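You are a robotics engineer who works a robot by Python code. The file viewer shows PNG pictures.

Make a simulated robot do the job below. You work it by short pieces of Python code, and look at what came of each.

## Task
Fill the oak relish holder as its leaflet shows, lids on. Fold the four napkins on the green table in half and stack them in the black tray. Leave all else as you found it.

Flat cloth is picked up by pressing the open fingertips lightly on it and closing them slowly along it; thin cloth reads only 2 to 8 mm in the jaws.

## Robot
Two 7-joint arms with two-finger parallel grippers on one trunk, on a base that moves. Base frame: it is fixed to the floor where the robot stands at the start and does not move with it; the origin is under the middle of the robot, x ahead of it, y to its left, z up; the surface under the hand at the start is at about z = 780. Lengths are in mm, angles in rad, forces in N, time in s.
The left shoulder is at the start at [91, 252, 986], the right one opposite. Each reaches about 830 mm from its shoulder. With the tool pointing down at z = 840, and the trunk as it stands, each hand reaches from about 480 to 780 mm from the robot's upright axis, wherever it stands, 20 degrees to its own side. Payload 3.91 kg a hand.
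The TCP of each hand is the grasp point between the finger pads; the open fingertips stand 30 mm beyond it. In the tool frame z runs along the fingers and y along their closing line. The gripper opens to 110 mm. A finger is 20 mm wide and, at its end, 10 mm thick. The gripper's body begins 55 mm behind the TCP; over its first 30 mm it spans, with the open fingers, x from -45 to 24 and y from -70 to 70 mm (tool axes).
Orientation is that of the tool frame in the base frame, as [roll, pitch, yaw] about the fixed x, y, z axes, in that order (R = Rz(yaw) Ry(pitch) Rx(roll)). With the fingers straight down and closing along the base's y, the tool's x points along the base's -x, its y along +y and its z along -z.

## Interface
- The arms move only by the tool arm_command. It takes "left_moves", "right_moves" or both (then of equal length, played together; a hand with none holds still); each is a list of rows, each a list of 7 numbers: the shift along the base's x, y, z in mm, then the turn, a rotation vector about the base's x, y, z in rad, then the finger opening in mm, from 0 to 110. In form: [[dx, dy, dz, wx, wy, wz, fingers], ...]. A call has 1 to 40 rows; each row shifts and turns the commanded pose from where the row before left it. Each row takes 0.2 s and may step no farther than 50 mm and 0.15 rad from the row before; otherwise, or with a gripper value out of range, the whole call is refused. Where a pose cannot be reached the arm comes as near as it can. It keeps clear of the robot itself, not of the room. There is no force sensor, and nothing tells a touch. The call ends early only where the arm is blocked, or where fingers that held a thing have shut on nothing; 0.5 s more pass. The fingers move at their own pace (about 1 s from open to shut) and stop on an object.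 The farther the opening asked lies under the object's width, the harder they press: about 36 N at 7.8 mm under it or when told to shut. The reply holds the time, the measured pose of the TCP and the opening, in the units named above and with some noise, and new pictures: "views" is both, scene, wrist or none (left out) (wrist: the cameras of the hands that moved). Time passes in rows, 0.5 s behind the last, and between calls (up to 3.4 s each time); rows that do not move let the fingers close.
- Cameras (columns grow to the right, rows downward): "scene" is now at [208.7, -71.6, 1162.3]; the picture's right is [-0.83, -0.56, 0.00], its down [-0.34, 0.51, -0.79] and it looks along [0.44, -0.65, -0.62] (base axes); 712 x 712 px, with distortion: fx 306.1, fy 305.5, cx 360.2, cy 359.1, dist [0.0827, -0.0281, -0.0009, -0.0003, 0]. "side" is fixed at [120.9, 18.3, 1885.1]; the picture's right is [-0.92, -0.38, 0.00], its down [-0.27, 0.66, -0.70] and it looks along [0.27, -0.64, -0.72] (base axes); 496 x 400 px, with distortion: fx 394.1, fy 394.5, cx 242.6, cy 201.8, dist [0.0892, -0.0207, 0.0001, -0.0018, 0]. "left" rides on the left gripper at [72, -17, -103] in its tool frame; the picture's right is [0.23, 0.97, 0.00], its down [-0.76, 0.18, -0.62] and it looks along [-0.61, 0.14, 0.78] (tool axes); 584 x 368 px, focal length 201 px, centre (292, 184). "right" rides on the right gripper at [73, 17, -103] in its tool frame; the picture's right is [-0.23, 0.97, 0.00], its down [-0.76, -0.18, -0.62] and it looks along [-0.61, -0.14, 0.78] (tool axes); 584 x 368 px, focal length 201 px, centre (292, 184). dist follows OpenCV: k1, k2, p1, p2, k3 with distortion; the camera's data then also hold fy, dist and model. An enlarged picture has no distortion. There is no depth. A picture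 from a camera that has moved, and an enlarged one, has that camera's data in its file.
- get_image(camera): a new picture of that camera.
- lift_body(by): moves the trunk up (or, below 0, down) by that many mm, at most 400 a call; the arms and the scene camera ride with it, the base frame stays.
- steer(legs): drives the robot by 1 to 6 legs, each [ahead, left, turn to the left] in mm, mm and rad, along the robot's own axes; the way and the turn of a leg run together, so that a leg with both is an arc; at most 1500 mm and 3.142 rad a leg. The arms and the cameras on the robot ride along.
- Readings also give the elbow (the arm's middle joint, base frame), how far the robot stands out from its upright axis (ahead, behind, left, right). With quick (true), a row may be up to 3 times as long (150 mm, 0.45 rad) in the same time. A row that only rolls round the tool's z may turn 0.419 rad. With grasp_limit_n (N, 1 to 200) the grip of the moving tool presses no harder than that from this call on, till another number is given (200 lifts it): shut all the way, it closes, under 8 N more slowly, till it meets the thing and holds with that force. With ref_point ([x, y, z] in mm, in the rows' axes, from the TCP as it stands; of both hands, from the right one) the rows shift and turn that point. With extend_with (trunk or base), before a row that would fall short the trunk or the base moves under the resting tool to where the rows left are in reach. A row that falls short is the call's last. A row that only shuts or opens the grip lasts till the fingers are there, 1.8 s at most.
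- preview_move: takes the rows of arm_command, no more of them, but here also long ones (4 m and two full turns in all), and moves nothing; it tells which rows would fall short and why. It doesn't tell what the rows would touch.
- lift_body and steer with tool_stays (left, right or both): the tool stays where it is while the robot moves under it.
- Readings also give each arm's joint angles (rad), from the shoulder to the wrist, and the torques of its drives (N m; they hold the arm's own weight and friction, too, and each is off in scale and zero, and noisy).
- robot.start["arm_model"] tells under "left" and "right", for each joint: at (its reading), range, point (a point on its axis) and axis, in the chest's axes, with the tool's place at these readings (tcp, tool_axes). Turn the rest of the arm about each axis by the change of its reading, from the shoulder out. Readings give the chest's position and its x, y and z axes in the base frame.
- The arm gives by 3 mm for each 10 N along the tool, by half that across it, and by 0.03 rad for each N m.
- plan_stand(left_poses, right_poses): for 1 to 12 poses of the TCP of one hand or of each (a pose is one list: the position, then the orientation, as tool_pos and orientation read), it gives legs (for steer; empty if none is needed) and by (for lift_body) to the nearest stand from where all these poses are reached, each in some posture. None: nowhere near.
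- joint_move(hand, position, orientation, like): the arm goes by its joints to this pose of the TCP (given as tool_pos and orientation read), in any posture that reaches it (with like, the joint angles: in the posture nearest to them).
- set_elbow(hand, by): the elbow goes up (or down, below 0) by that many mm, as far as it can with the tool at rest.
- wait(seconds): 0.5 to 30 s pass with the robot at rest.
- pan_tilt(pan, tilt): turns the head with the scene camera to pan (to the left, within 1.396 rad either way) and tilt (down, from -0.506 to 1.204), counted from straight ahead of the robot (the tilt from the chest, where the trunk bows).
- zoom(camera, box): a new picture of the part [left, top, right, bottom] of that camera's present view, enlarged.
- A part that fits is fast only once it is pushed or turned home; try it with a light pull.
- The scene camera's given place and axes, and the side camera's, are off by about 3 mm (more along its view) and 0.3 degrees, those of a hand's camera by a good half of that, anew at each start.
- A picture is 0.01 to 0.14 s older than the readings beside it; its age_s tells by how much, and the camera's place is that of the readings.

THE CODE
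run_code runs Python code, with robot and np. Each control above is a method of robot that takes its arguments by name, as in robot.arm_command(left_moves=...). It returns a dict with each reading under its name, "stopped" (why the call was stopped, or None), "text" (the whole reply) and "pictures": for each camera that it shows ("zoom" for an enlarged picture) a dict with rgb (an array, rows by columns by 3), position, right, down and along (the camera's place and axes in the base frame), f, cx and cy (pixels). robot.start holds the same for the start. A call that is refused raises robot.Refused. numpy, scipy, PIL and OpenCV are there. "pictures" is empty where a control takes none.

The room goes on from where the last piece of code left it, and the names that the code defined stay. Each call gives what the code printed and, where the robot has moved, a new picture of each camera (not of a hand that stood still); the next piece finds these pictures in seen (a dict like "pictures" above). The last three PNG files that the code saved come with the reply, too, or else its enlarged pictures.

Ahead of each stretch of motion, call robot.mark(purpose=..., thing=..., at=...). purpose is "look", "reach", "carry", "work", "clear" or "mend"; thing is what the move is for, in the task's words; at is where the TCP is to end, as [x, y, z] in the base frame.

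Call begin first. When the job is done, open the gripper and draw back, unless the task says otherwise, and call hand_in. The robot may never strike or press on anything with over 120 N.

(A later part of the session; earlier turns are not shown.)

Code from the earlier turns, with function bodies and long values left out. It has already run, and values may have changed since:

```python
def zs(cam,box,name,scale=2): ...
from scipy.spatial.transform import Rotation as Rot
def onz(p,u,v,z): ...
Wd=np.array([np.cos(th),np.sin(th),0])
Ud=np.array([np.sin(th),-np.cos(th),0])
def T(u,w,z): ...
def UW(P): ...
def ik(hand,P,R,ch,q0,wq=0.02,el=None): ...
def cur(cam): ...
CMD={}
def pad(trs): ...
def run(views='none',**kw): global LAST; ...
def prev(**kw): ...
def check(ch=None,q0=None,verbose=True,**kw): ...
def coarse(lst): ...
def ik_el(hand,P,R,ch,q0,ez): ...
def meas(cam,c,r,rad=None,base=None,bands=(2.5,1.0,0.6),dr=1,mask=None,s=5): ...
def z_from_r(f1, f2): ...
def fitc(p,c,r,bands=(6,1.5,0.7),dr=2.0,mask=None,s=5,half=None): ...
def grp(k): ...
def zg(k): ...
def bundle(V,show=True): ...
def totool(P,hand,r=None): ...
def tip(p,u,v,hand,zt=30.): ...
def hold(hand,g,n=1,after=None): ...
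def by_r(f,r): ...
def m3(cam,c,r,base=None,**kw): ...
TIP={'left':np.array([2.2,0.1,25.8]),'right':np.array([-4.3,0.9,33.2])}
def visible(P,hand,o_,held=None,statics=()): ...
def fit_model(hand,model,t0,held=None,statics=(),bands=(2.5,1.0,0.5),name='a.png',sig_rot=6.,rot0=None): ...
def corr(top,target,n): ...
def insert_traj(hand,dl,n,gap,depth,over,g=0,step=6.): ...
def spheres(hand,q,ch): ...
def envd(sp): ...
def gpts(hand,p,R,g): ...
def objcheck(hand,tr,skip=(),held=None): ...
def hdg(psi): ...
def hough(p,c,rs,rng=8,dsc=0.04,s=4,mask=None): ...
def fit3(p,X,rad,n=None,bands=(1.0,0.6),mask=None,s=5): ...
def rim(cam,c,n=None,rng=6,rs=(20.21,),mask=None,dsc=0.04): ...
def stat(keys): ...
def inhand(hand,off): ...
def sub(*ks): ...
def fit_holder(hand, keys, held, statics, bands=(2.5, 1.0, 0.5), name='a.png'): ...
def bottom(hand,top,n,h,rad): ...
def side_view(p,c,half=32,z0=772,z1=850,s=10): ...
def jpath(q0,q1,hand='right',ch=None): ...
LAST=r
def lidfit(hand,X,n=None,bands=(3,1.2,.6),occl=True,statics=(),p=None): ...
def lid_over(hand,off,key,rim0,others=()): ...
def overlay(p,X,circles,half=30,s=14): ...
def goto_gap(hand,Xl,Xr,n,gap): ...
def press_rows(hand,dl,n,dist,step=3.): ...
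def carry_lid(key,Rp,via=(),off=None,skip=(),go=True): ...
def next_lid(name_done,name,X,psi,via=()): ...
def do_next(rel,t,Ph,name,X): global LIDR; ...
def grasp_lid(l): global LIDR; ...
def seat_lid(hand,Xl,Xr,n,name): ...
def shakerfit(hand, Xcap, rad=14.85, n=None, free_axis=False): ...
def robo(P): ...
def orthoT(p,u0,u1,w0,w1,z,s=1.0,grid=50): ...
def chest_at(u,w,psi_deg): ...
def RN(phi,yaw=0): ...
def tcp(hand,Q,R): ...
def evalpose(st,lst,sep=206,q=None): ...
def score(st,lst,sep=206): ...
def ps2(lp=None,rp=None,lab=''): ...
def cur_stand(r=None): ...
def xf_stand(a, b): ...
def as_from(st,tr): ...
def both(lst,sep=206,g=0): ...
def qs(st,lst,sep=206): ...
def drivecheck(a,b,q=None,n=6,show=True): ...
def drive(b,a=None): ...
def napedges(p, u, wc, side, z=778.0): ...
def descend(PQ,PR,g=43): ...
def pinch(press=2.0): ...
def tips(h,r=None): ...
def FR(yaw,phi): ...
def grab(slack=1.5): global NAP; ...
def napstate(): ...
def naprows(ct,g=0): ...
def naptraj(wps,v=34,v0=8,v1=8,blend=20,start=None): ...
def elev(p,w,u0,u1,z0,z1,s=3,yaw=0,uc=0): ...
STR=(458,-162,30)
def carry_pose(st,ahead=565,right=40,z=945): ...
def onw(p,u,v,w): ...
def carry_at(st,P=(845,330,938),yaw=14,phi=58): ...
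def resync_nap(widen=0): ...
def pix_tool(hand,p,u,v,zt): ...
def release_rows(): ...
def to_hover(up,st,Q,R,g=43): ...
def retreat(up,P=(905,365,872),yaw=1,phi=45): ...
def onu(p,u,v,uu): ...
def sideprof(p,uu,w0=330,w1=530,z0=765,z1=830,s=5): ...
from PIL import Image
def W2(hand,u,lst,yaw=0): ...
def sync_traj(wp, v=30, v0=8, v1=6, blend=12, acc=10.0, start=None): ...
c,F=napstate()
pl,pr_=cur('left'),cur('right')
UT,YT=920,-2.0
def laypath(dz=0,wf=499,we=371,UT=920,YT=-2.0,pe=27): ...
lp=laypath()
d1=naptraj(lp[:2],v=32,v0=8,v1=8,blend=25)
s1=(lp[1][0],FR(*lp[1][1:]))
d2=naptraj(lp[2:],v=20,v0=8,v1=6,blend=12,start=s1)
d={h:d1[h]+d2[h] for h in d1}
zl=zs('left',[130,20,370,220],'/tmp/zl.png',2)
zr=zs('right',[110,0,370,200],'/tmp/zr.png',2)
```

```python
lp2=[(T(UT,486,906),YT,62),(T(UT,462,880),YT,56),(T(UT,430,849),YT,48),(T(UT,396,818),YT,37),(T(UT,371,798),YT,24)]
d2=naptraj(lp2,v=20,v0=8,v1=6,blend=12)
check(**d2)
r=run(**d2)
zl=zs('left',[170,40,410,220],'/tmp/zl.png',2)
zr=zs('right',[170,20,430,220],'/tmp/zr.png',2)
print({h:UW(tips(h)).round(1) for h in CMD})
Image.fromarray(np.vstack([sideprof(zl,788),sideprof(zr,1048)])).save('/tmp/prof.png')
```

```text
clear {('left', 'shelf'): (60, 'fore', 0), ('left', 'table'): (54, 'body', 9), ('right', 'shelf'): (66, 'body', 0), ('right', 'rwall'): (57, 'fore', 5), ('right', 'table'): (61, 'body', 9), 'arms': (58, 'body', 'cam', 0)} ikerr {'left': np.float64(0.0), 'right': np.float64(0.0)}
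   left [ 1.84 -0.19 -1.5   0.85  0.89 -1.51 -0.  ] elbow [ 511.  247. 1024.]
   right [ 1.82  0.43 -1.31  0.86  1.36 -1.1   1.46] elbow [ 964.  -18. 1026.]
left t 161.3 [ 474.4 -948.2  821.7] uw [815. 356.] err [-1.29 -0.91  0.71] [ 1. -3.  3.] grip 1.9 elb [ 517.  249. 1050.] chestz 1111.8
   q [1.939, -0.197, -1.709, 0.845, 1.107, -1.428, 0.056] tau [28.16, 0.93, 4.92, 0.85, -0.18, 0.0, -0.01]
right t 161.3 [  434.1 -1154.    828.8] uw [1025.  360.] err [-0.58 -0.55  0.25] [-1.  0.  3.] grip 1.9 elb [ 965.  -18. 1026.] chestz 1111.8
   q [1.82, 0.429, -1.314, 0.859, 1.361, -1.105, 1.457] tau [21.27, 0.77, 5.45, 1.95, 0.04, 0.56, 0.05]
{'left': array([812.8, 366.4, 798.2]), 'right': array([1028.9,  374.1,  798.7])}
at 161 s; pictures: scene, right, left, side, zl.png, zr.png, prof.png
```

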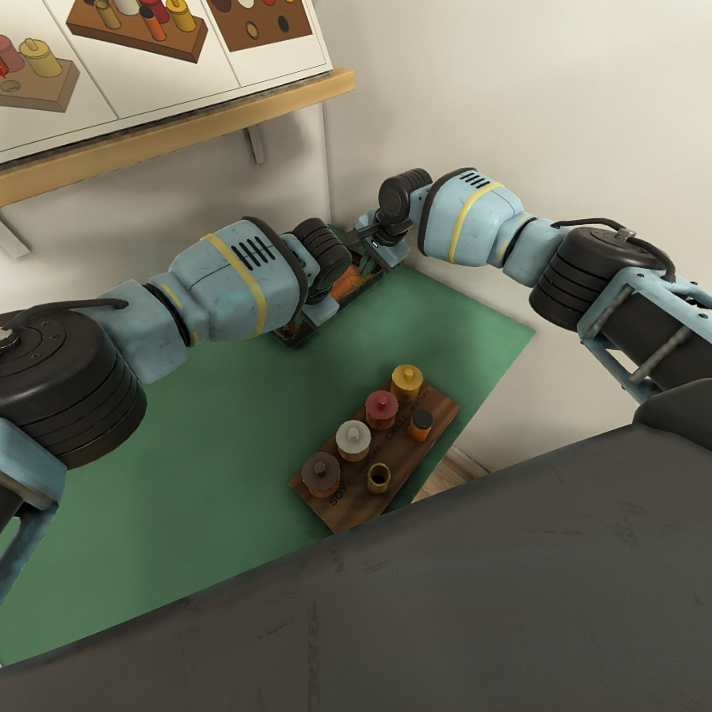

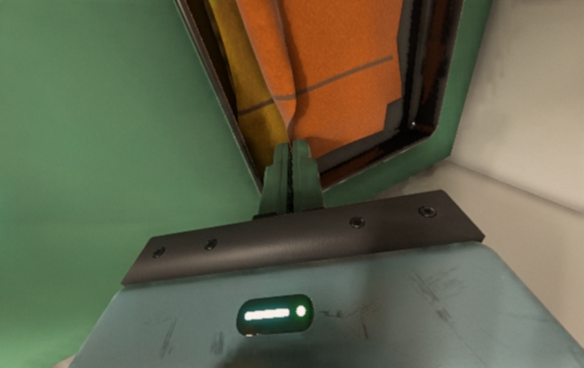

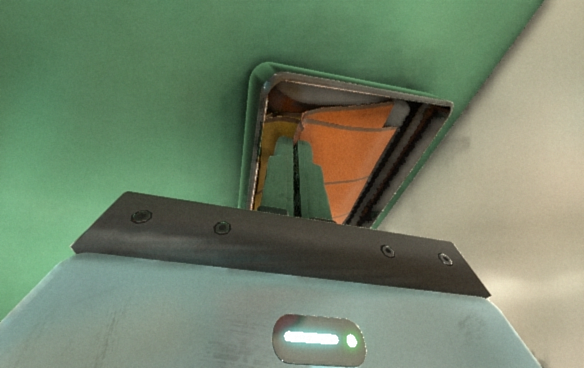

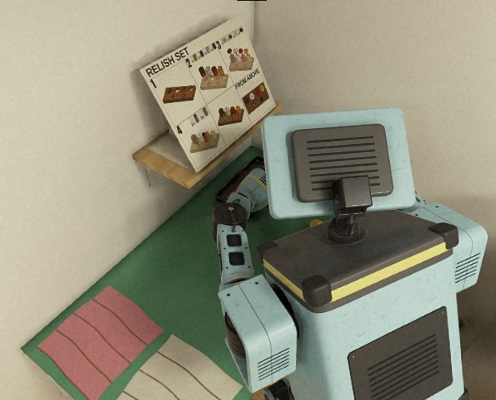

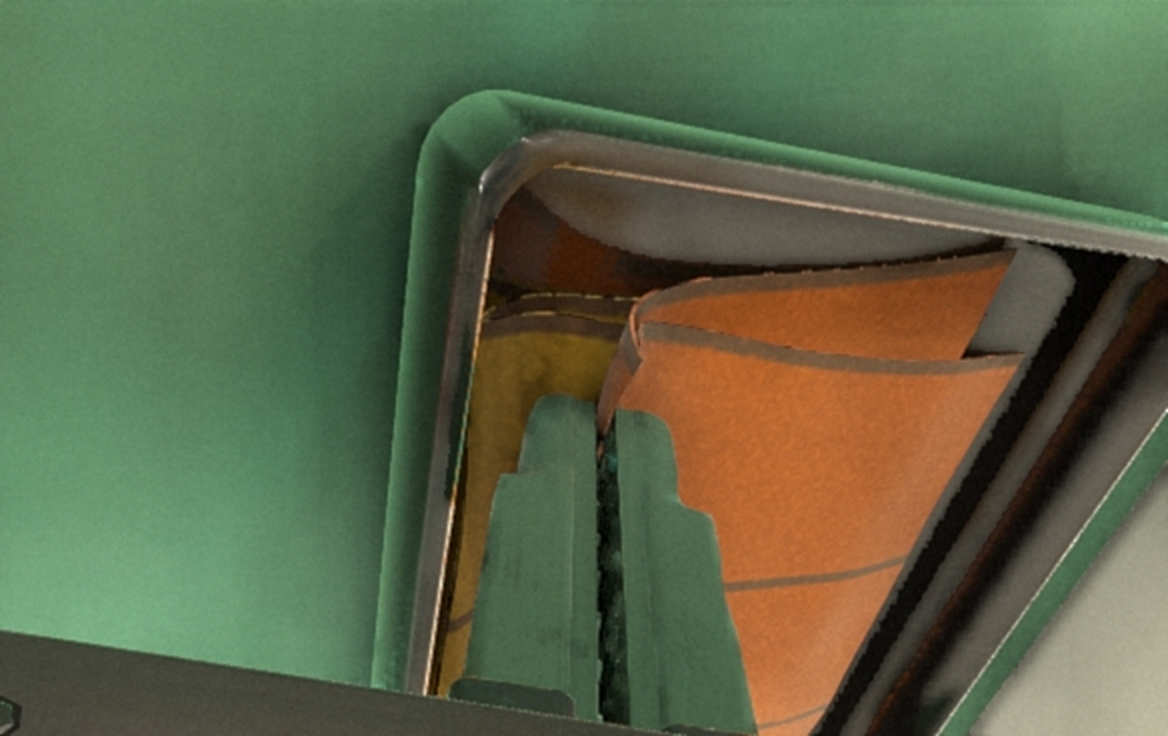

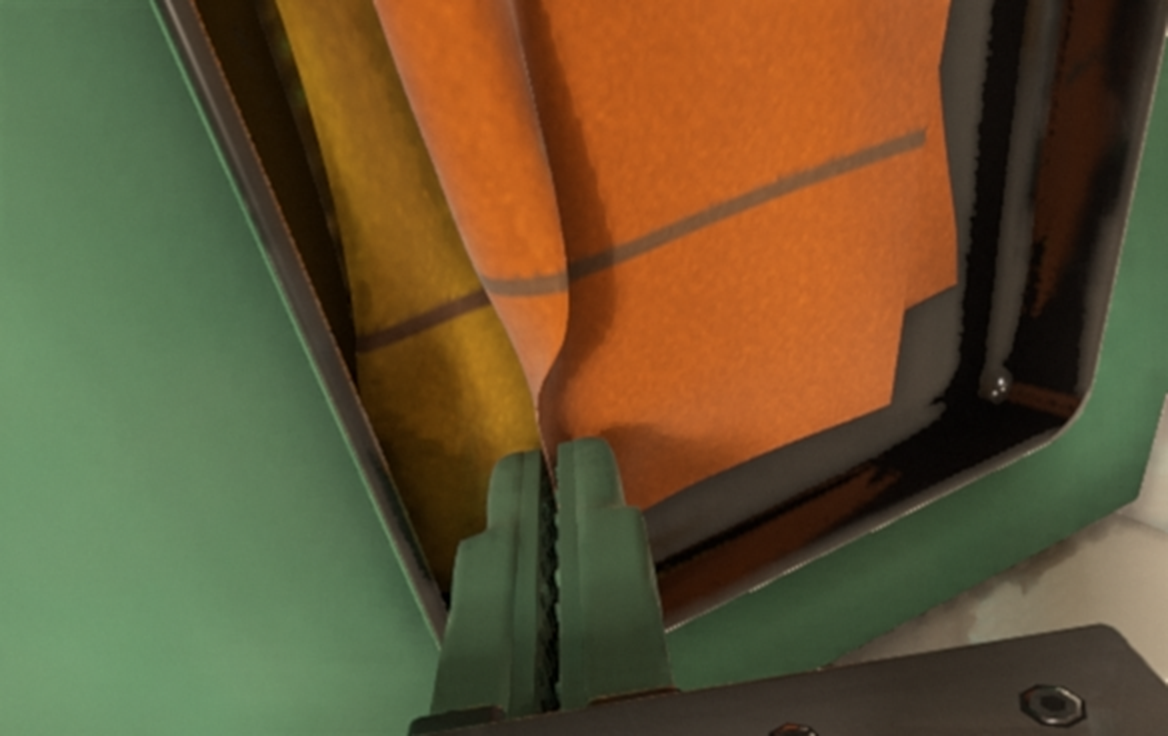

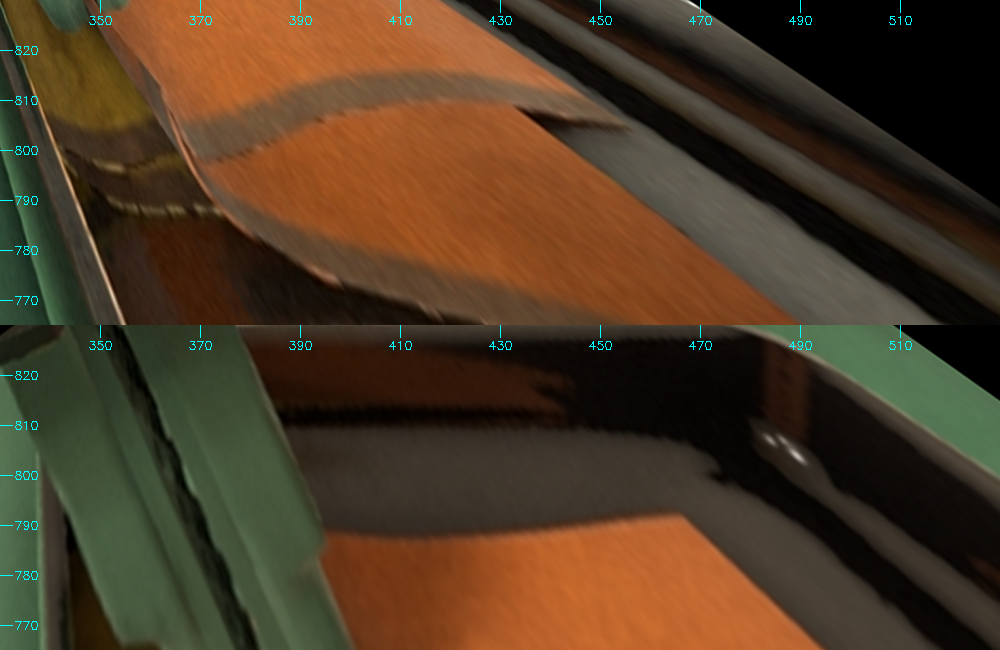

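```python
def pts(z_,lst,z): return [UW(onz(z_,x/2,y/2,z))[:2].round(0).tolist() for x,y in lst]
print('L bottom corner',pts(zl,[(1015,250),(962,357)],783),'top corner',pts(zl,[(1025,353),(905,562),(815,735)],786))
print('L bottom side',pts(zl,[(640,295),(720,275),(850,262)],790),'top side',pts(zl,[(645,322),(760,338),(900,360)],793))
print('R top corner',pts(zr,[(890,403),(905,310),(925,135)],787),'bottom',pts(zr,[(957,285),(938,70),(950,0)],783))
print('R heel',pts(zr,[(540,400),(480,280),(375,0)],793),'crest',pts(zr,[(568,330),(560,200),(520,0)],808))
Image.fromarray(np.hstack([orthoT(zl,750,900,330,530,787,3.5),orthoT(zr,930,1080,330,530,787,3.5)])).save('/tmp/o.png')
```

```text
L bottom corner [[774.0, 467.0], [799.0, 467.0]] top corner [[796.0, 484.0], [858.0, 482.0], [932.0, 484.0]]
L bottom side [[787.0, 373.0], [782.0, 388.0], [778.0, 416.0]] top side [[790.0, 373.0], [792.0, 399.0], [796.0, 436.0]]
R top corner [[1052.0, 471.0], [1028.0, 475.0], [992.0, 479.0]] bottom [[1030.0, 496.0], [981.0, 486.0], [970.0, 488.0]]
R heel [[1011.0, 377.0], [986.0, 372.0], [944.0, 369.0]] crest [[995.0, 380.0], [975.0, 384.0], [950.0, 385.0]]
at 161 s; pictures: o.png
```

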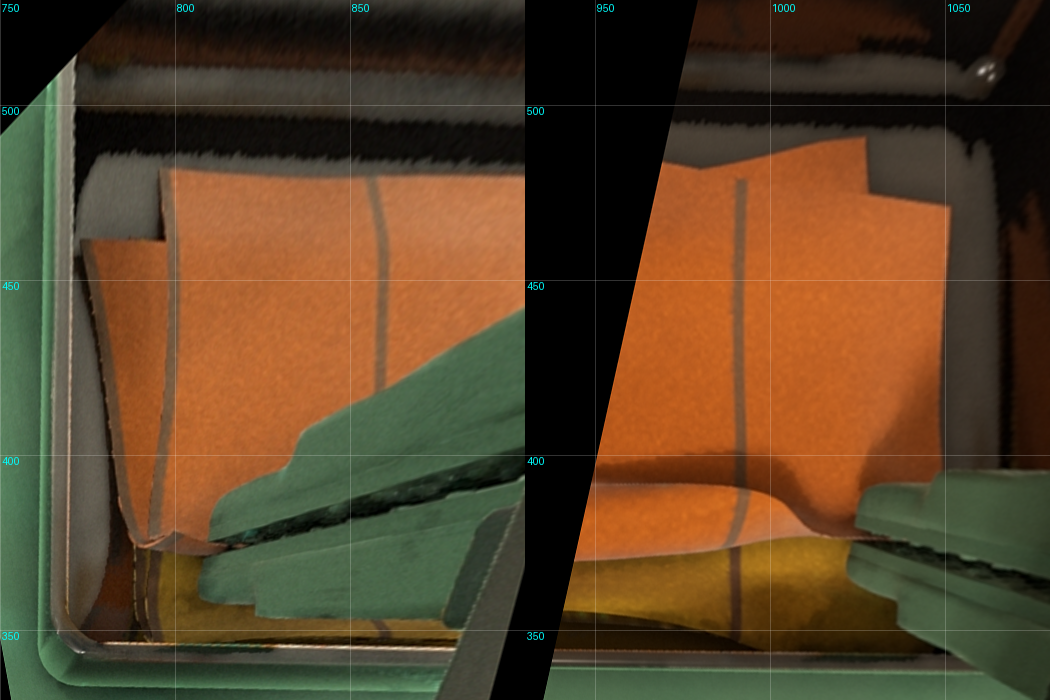

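```python
c,F=napstate()
rows={'left':[],'right':[]}
for k,(w,z,p) in enumerate([(371,799.5,29),(370.5,802,36),(370,804,42)]):
    resync_nap(1.4)
    dd=naprows([(T(UT,w,z),FR(YT,p),0)])
    for h in rows: rows[h]+=dd[h]
check(**rows)
for h in rows:
    for g in (2,13):
        U=np.array([UW(x) for x in gpts(h,rows[h][-1][0],rows[h][-1][1],g)]); print(h,g,'min w below 805',U[U[:,2]<805][:,1].min().round(1), 'min z',U[:,2].min().round(1),'body',U[-24:-12,2].min().round(1))
robot.mark(purpose='work',thing='orange napkin (lay its fold over)',at=rows['right'][-1][0].tolist())
r=run(**rows)
zl=zs('left',[170,40,410,220],'/tmp/zl.png',2)
zr=zs('right',[150,0,410,200],'/tmp/zr.png',2)
```

```text
clear {('left', 'table'): (31, 'body', 2), ('right', 'rwall'): (49, 'fore', 2), ('right', 'table'): (37, 'body', 2), 'arms': (59, 'body', 'cam', 0)} ikerr {'left': np.float64(0.0), 'right': np.float64(0.0)}
   left [ 1.89 -0.21 -1.75  0.99  0.77 -1.54  0.25] elbow [ 517.  244. 1034.]
   right [ 1.68  0.63 -1.25  1.17  1.29 -0.78  1.55] elbow [997. -82. 997.]
left 2 min w below 805 351.6 min z 795.9 body 818.6
left 13 min w below 805 347.5 min z 792.2 body 818.6
right 2 min w below 805 358.6 min z 796.7 body 819.4
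right 13 min w below 805 354.5 min z 793.0 body 819.4
left t 162.4 [ 468.1 -944.8  823. ] uw [813. 349.] err [-0.5  -0.95  0.38] [-2. -2. -1.] grip 1.9 elb [ 523.  243. 1051.] chestz 1112.0
   q [1.953, -0.225, -1.862, 0.988, 0.885, -1.491, 0.295] tau [26.6, 0.87, 5.34, 0.46, -0.32, -0.38, -0.03]
right t 162.4 [  423.7 -1154.    828.9] uw [1027.  350.] err [-1.03 -0.25  0.27] [ 2. -3.  2.] grip 1.9 elb [ 998.  -83. 1000.] chestz 1112.0
   q [1.688, 0.632, -1.264, 1.171, 1.309, -0.77, 1.545] tau [20.77, 1.76, 7.65, 1.52, -0.06, 0.66, -0.03]
at 162 s; pictures: scene, right, left, side, zl.png, zr.png
```

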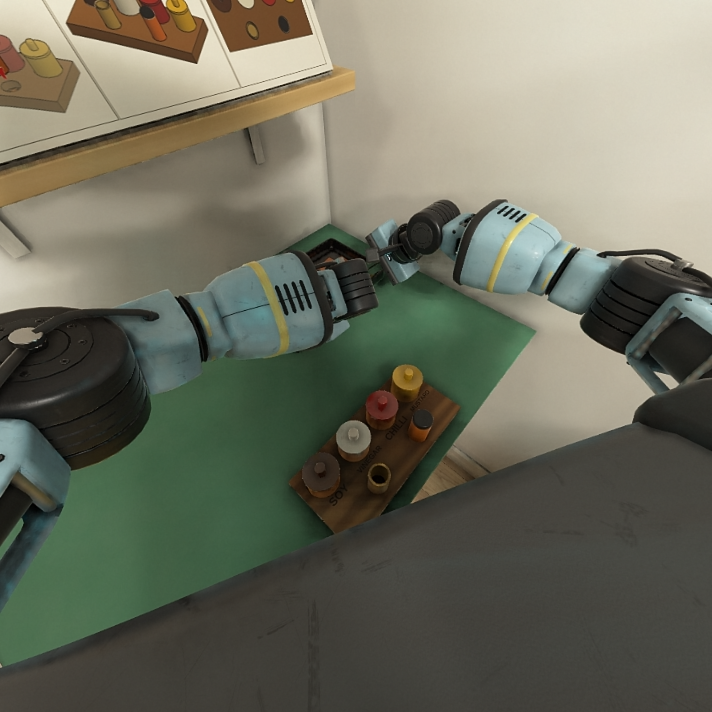

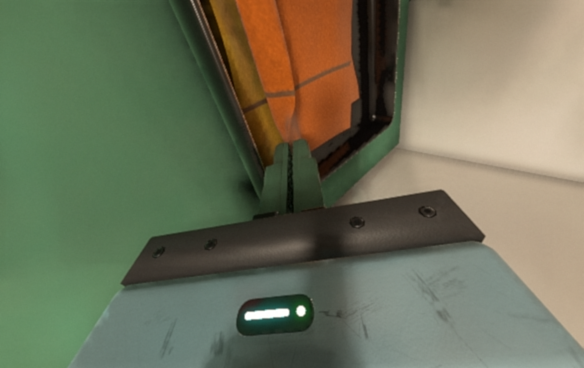

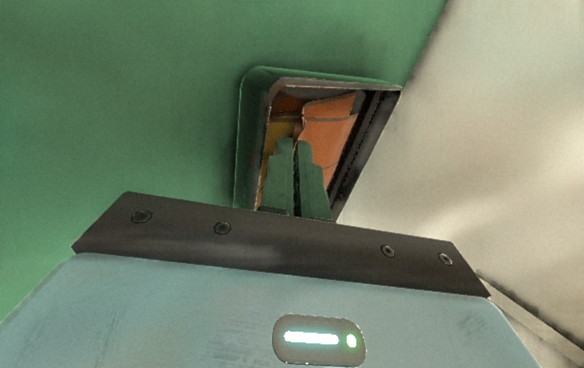

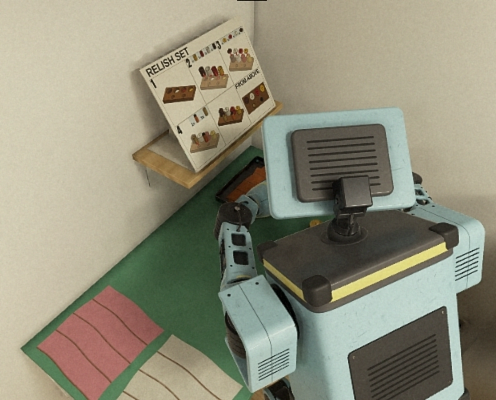

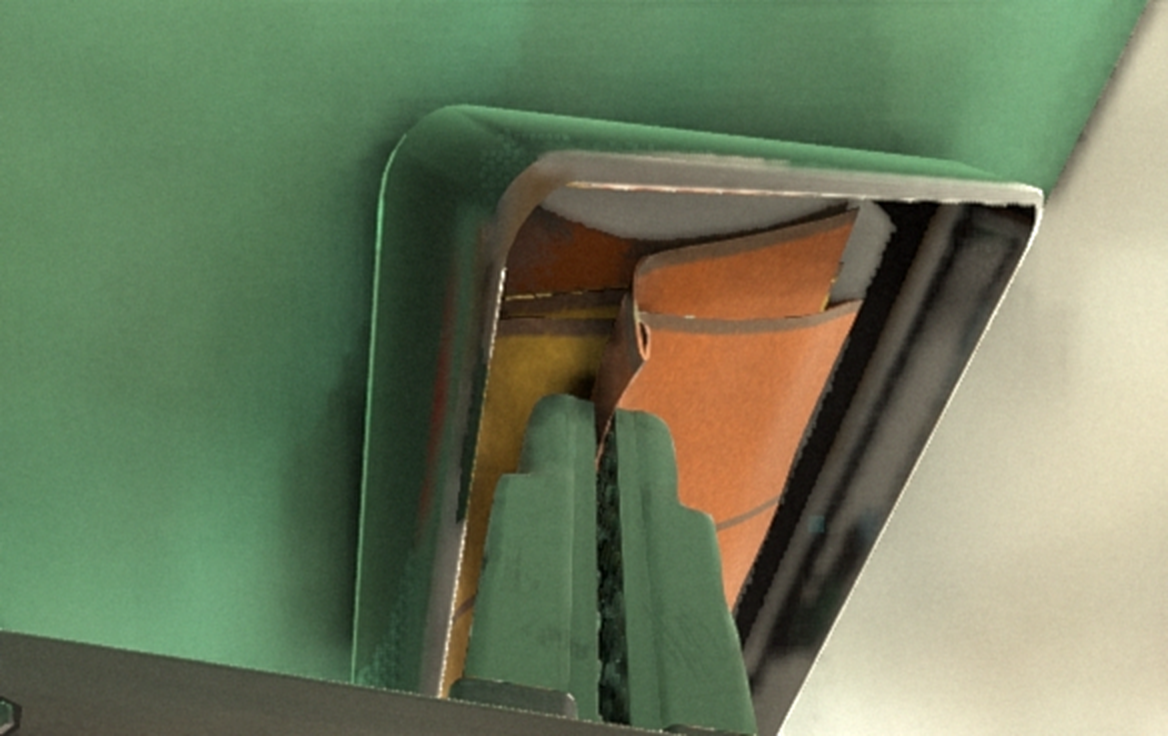

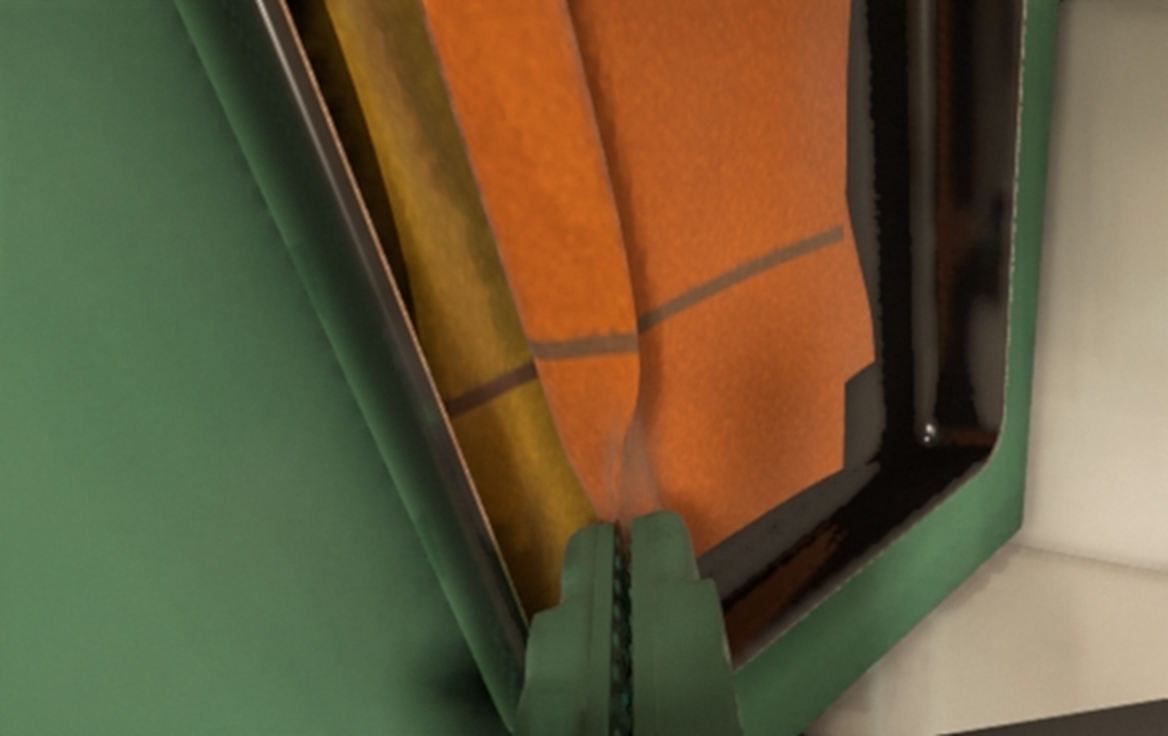

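```python
print(LAST['text'][:1500])
def RL(phi,lean=0,yaw=0): return Rot.from_rotvec(-Wd*np.radians(lean)).as_matrix()@RN(phi,yaw)
print('lean test',RL(30,15)[:,2]@Ud,RL(30,15)[:,2]@Wd)
q0={h:np.array(LAST[h+'_joint angles']) for h in CMD}
for st_ in (cur_stand(),(480,-130,30),(490,-115,30),(485,-125,25)):
    ch=chest_at(*st_); print(np.round(st_))
    for h,P in(('left',(810,486,790)),('right',(1022,494,790))):
        for phi,lean,yaw in((30,0,0),(36,0,0),(32,15,0),(36,15,0),(32,25,0),(36,0,25),(38,15,15)):
            R=RL(phi,lean,yaw); p=tcp(h,T(*P),R); q,e,er,_=ik(h,p,R,ch,q0[h].copy()); G=gpts(h,p,R,0)
            print('  ',h,phi,lean,yaw,'err',round(e),'q4',round(q[3],2),'body z',G[-24:-12,2].min().round(),{k:v for k,v in envd(spheres(h,q,ch)).items() if v[0]<50 and k!='table'})
```

```text
t: 162.4
left_tool_pos: [468.1, -944.8, 823.0]
left_orientation: [2.407, -0.035, 1.351]
left_grip_width: 1.9
left_joint angles: [1.953, -0.225, -1.862, 0.988, 0.885, -1.491, 0.295]
left_joint torques: [26.6, 0.87, 5.34, 0.46, -0.32, -0.38, -0.03]
left_elbow: [425.9, -638.1, 1051.0]
right_tool_pos: [423.7, -1154.0, 828.9]
right_orientation: [2.407, -0.039, 1.354]
right_grip_width: 1.9
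right_joint angles: [1.688, 0.632, -1.264, 1.171, 1.309, -0.77, 1.545]
right_joint torques: [20.77, 1.76, 7.65, 1.52, -0.06, 0.66, -0.03]
right_elbow: [7.1, -1033.9, 1000.0]
left joints allow a turn about the tool's z of: [1.571, -3.142]
right joints allow a turn about the tool's z of: [1.571, -4.538]
trunk travel left (down, up): [-366.0, 148.0]
robot x, y, heading: [44.1, -495.4, -0.73]
stands out: [760.0, 300.0, 320.0, 500.0]
chest position: [79.8, -527.9, 1112.0]
chest axes: [[0.6471, -0.5807, -0.494], [0.6679, 0.7443, 0.0], [0.3677, -0.33, 0.8694]]
head pan, tilt: [-0.33, 0.948]
lean test 0.22414386804201336 0.5
[ 464. -161.   30.]
   left 30 0 0 err 4 q4 0.22 body z 826.0 {}
   left 36 0 0 err 1 q4 0.32 body z 816.0 {}
   left 32 15 0 err 0 q4 0.83 body z 816.0 {}
   left 36 15 0 err 0 q4 0.86 body z 809.0 {}
   left 32 25 0 err 0 q4 1.01 body z 810.0 {'shelf': (49, 'fore')}
   left 36 0 25 err 0 q4 0.88 body z 816.0 {'shelf': (43, 'fore')}
   left 38 15 15 err 0 q4 1.05 body z 799.0 {'shelf': (44, 'fore')}
   right 30 0 0 err 28 q4 0.19 body z 826.0 {}
   right 36 0 0 err 19 q4 0.19 body z 816.0 {}
   right 32 15 0 err 13 q4 0.19 body z 816.0 {}
   right 36 15 0 err 7 q4 0.2 body z 809.0 {}
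   right 32 25 0 err 7 q4 0.2 body z 810.0 {}
   right 36 0 25 err 13 q4 0.19 body z 816.0 {}
   right 38 15 15 err 0 q4 0.27 body z 799.0 {}
[ 480 -130   30]
   left 30 0 0 err 0 q4 0.74 body z 826.0 {'shelf': (41, 'fore')}
   left 36 0 0 err 0 q4 0.81 body z 816.0 {'shelf': (41, 'fore')}
   left 32 15 0 err 0 q4 1.09 body z 816.0 {'shelf': (24, 'fore')}
   left 36 15 0 err 0 q4 1.11 body z 809.0 {'shelf': (26, 'fore')}
   left 32 25 0 err 0 q4 1.23 body z 810.0 {'shelf': (35, 'fore')}
   left 36 0 25 err 0 q4 1.13 body z 816.0 {'shelf': (12, 'fore'), 'leaf': (43, 'fore')}
   left 38 15 15 err 0 q4 1.26 body z 799.0 {'shelf': (25, 'fore')}
   right 30 0 0 err 6 q4 0.2 body z 826.0 {}
   right 36 0 0 err 0 q4 0.44 body z 816.0 {}
   right 32 15 0 err 0 q4 0.6 body z 816.0 {}
   right 36 15 0 err 0 q4 0.72 body z 809.0 {}
   right 32 25 0 err 0 q4 0.71 body z 810.0 {}
   right 36 0 25 err 0 q4 0.62 body z 816.0 {}
   right 38 15 15 err 0 q4 0.82 body z 799.0 {}
[ 490 -115   30]
   left 30 0 0 err 0 q4 0.9 body z 826.0 {'shelf': (20, 'fore'), 'leaf': (46, 'fore')}
   left 36 0 0 err 0 q4 0.95 body z 816.0 {'shelf': (20, 'fore'), 'leaf': (46, 'fore')}
   left 32 15 0 err 0 q4 1.2 body z 816.0 {'shelf': (17, 'fore'), 'leaf': (48, 'fore')}
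   left 36 15 0 err 0 q4 1.22 body z 809.0 {'shelf': (18, 'upper'), 'leaf': (49, 'fore')}
   left 32 25 0 err 0 q4 1.33 body z 810.0 {'shelf': (33, 'fore')}
   left 36 0 25 err 0 q4 1.23 body z 816.0 {'shelf': (3, 'fore'), 'leaf': (35, 'fore')}
   left 38 15 15 err 0 q4 1.36 body z 799.0 {'shelf': (21, 'fore')}
   right 30 0 0 err 0 q4 0.5 body z 826.0 {}
   right 36 0 0 err 0 q4 0.72 body z 816.0 {}
   right 32 15 0 err 0 q4 0.81 body z 816.0 {}
   right 36 15 0 err 0 q4 0.9 body z 809.0 {}
   right 32 25 0 err 0 q4 0.89 body z 810.0 {}
   right 36 0 25 err 0 q4 0.82 body z 816.0 {}
   right 38 15 15 err 0 q4 0.97 body z 799.0 {}
[ 485 -125   25]
   left 30 0 0 err 0 q4 0.53 body z 826.0 {}
   left 36 0 0 err 0 q4 0.64 body z 816.0 {}
   left 32 15 0 err 0 q4 0.98 body z 816.0 {'shelf': (35, 'fore')}
   left 36 15 0 err 0 q4 1.0 body z 809.0 {'shelf': (37, 'fore')}
   left 32 25 0 err 0 q4 1.13 body z 810.0 {'shelf': (41, 'fore')}
   left 36 0 25 err 0 q4 1.02 body z 816.0 {'shelf': (25, 'fore')}
   left 38 15 15 err 0 q4 1.17 body z 799.0 {'shelf': (33, 'fore')}
   right 30 0 0 err 0 q4 0.67 body z 826.0 {}
   right 36 0 0 err 0 q4 0.83 body z 816.0 {}
   right 32 15 0 err 0 q4 0.91 body z 816.0 {}
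   right 36 15 0 err 0 q4 0.99 body z 809.0 {}
   right 32 25 0 err 0 q4 0.98 body z 810.0 {}
   right 36 0 25 err 0 q4 0.92 body z 816.0 {}
   right 38 15 15 err 0 q4 1.06 body z 799.0 {}
at 162 s; pictures: none, as the robot has not moved
```

```python
c,F=napstate()
rel=naprows([(c+[0,0,1.5],F,0)],g=14)
ct=[(c-5*Wd+[0,0,8],F,0),(c-11*Wd+[0,0,19],FR(YT,41),0),(c-12*Wd+[0,0,33],FR(YT,39),0),(c-8*Wd+[0,0,43],FR(YT,37),0)]
up=naprows(ct,g=14)
robot.mark(purpose='clear',thing='orange napkin',at=up['right'][-1][0].tolist())
r=run(**{h:rel[h]+up[h] for h in up})
zl=zs('left',[170,40,410,220],'/tmp/zl.png',2)
zr=zs('right',[150,0,410,200],'/tmp/zr.png',2)
Image.fromarray(np.hstack([orthoT(zl,750,900,330,530,787,3.5),orthoT(zr,930,1080,330,530,787,3.5)])).save('/tmp/o.png')
SQ=(485,-125,25); drivecheck(cur_stand(),SQ)
```

```text
left t 164.0 [ 461.7 -943.1  867.4] uw [813. 342.] err [-0.74 -0.65  0.36] [ 2.  1. -2.] grip 13.9 elb [ 516.  256. 1079.] chestz 1111.6
   q [2.035, -0.187, -1.782, 1.054, 0.998, -1.543, 0.239] tau [26.8, 1.45, 5.79, 0.19, -0.3, -0.11, -0.02]
right t 164.0 [  418.5 -1153.    873.5] uw [1027.  344.] err [-0.61 -0.54 -0.05] [ 1. -5.  2.] grip 13.9 elb [1004.  -78. 1025.] chestz 1111.6
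   q [1.78, 0.639, -1.257, 1.203, 1.323, -0.948, 1.583] tau [20.56, 1.01, 7.65, 2.39, -0.06, 0.68, 0.01]
drive [41.3  -2.55  0.08] [[468.0, -155.0, 29.0], [471.0, -149.0, 28.0], [475.0, -143.0, 27.0], [478.0, -137.0, 27.0], [482.0, -131.0, 26.0], [485.0, -125.0, 25.0]] {('left', 'shelf'): (25, 'fore'), ('left', 'leaf'): (47, 'fore'), ('right', 'shelf'): (66, 'wrist'), ('right', 'rwall'): (46, 'fore')}
at 164 s; pictures: scene, right, left, side, zl.png, zr.png, o.png
```

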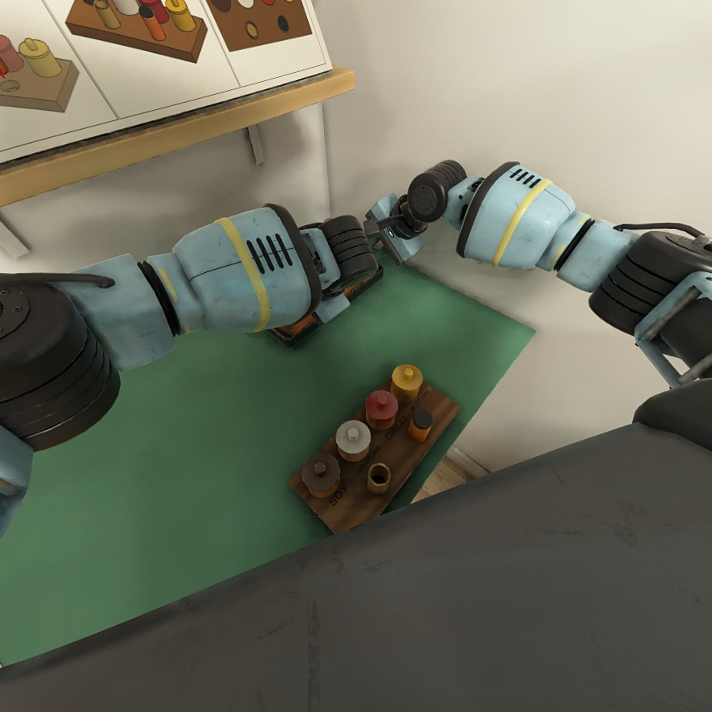

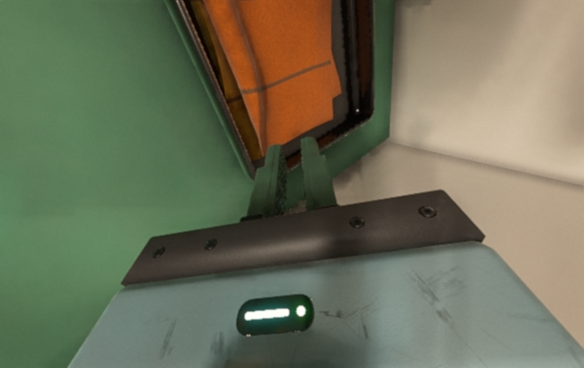

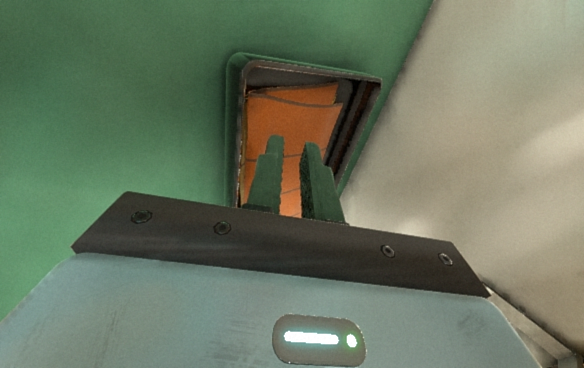

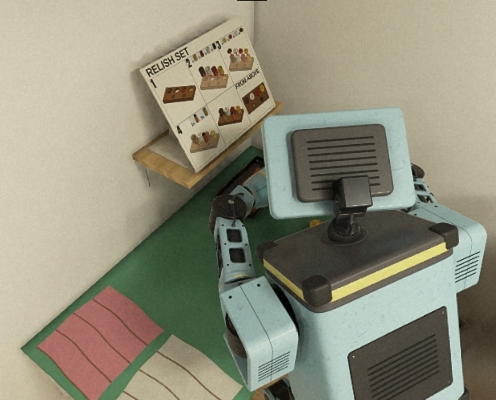

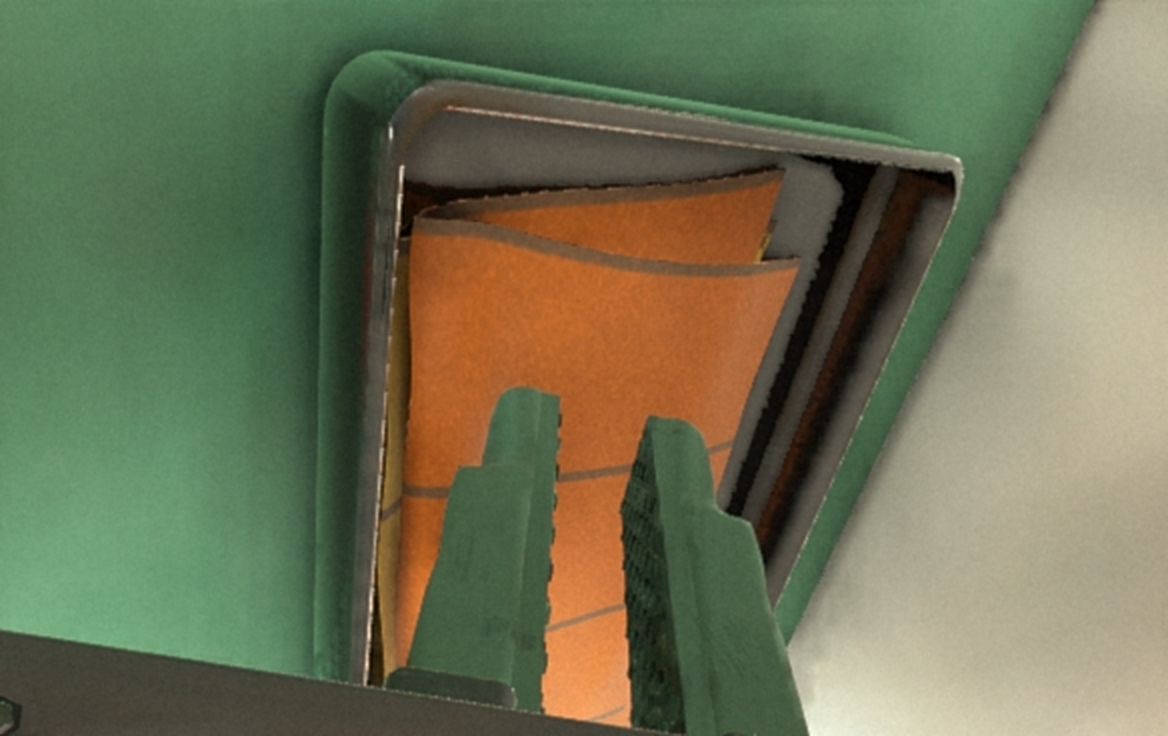

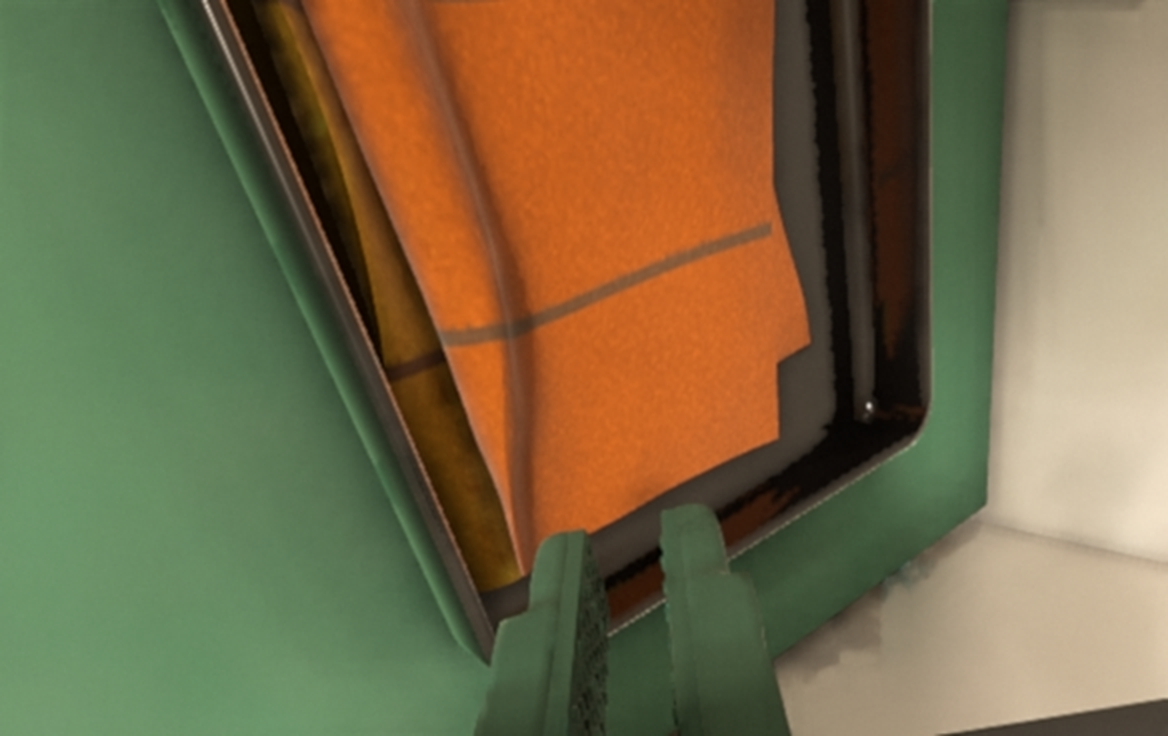

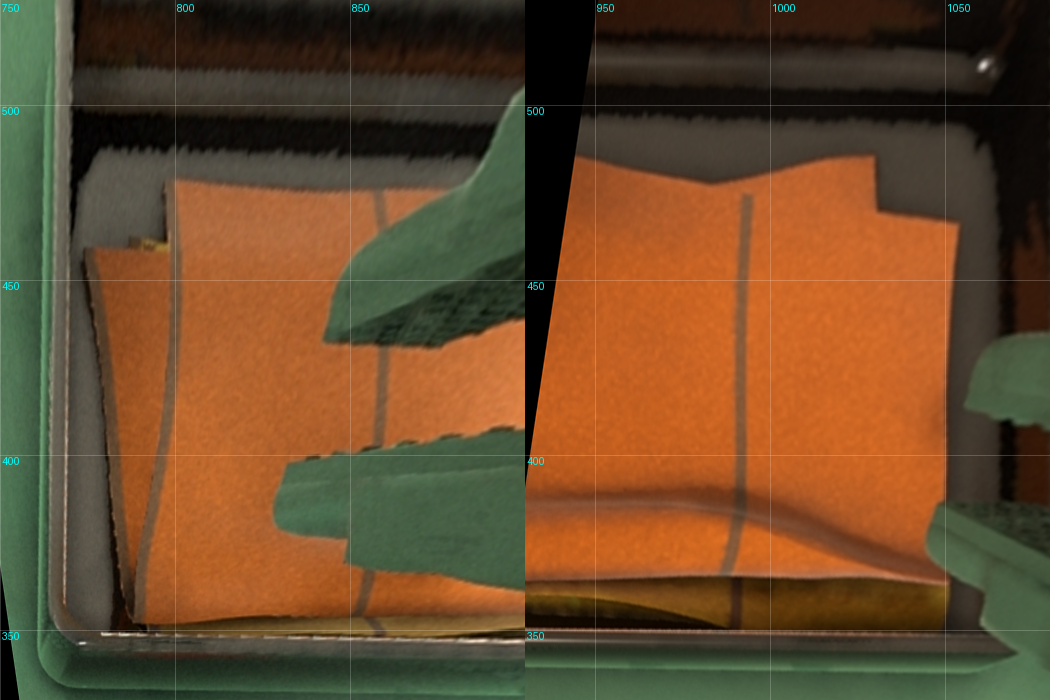

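```python
robot.mark(purpose='mend',thing='orange napkin (level its corners)',at=tcp('right',T(1019,491,790),RN(30)).tolist())
r=drive(SQ)
for h in CMD: CMD[h][2]=14
print({h:UW(tips(h)).round(1) for h in CMD})
zl=zs('left',[150,20,410,220],'/tmp/zl.png',2)
zr=zs('right',[130,20,410,220],'/tmp/zr.png',2)
Image.fromarray(np.hstack([orthoT(zl,750,900,330,530,783,3.5),orthoT(zr,930,1080,330,530,783,3.5)])).save('/tmp/o.png')
```

```text
stand [ 475.1 -148.6   27.8] stopped in leg 1: the robot was blocked (the scanner: something stands in the base's way); the commanded pose is now the measured one
left t 166.9 [ 488.7 -940.   867.2] uw [804. 368.] err [0. 0. 0.] [0. 0. 0.] grip 13.9 elb [ 511.  271. 1079.] chestz 1111.7
   q [2.035, -0.187, -1.782, 1.056, 0.998, -1.543, 0.241] tau [27.14, 1.69, 5.79, 0.49, -0.27, -0.08, -0.05]
right t 166.9 [  452.6 -1151.6   873.5] uw [1019.  377.] err [0. 0. 0.] [0. 0. 0.] grip 13.9 elb [1009.  -46. 1025.] chestz 1111.7
   q [1.78, 0.641, -1.257, 1.204, 1.323, -0.948, 1.583] tau [20.29, 1.2, 7.64, 2.21, 0.04, 0.67, 0.07]
{'left': array([801.1, 383.5, 846.7]), 'right': array([1021.7,  398.3,  847.5])}
at 167 s; pictures: scene, right, left, side, zl.png, zr.png, o.png
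```

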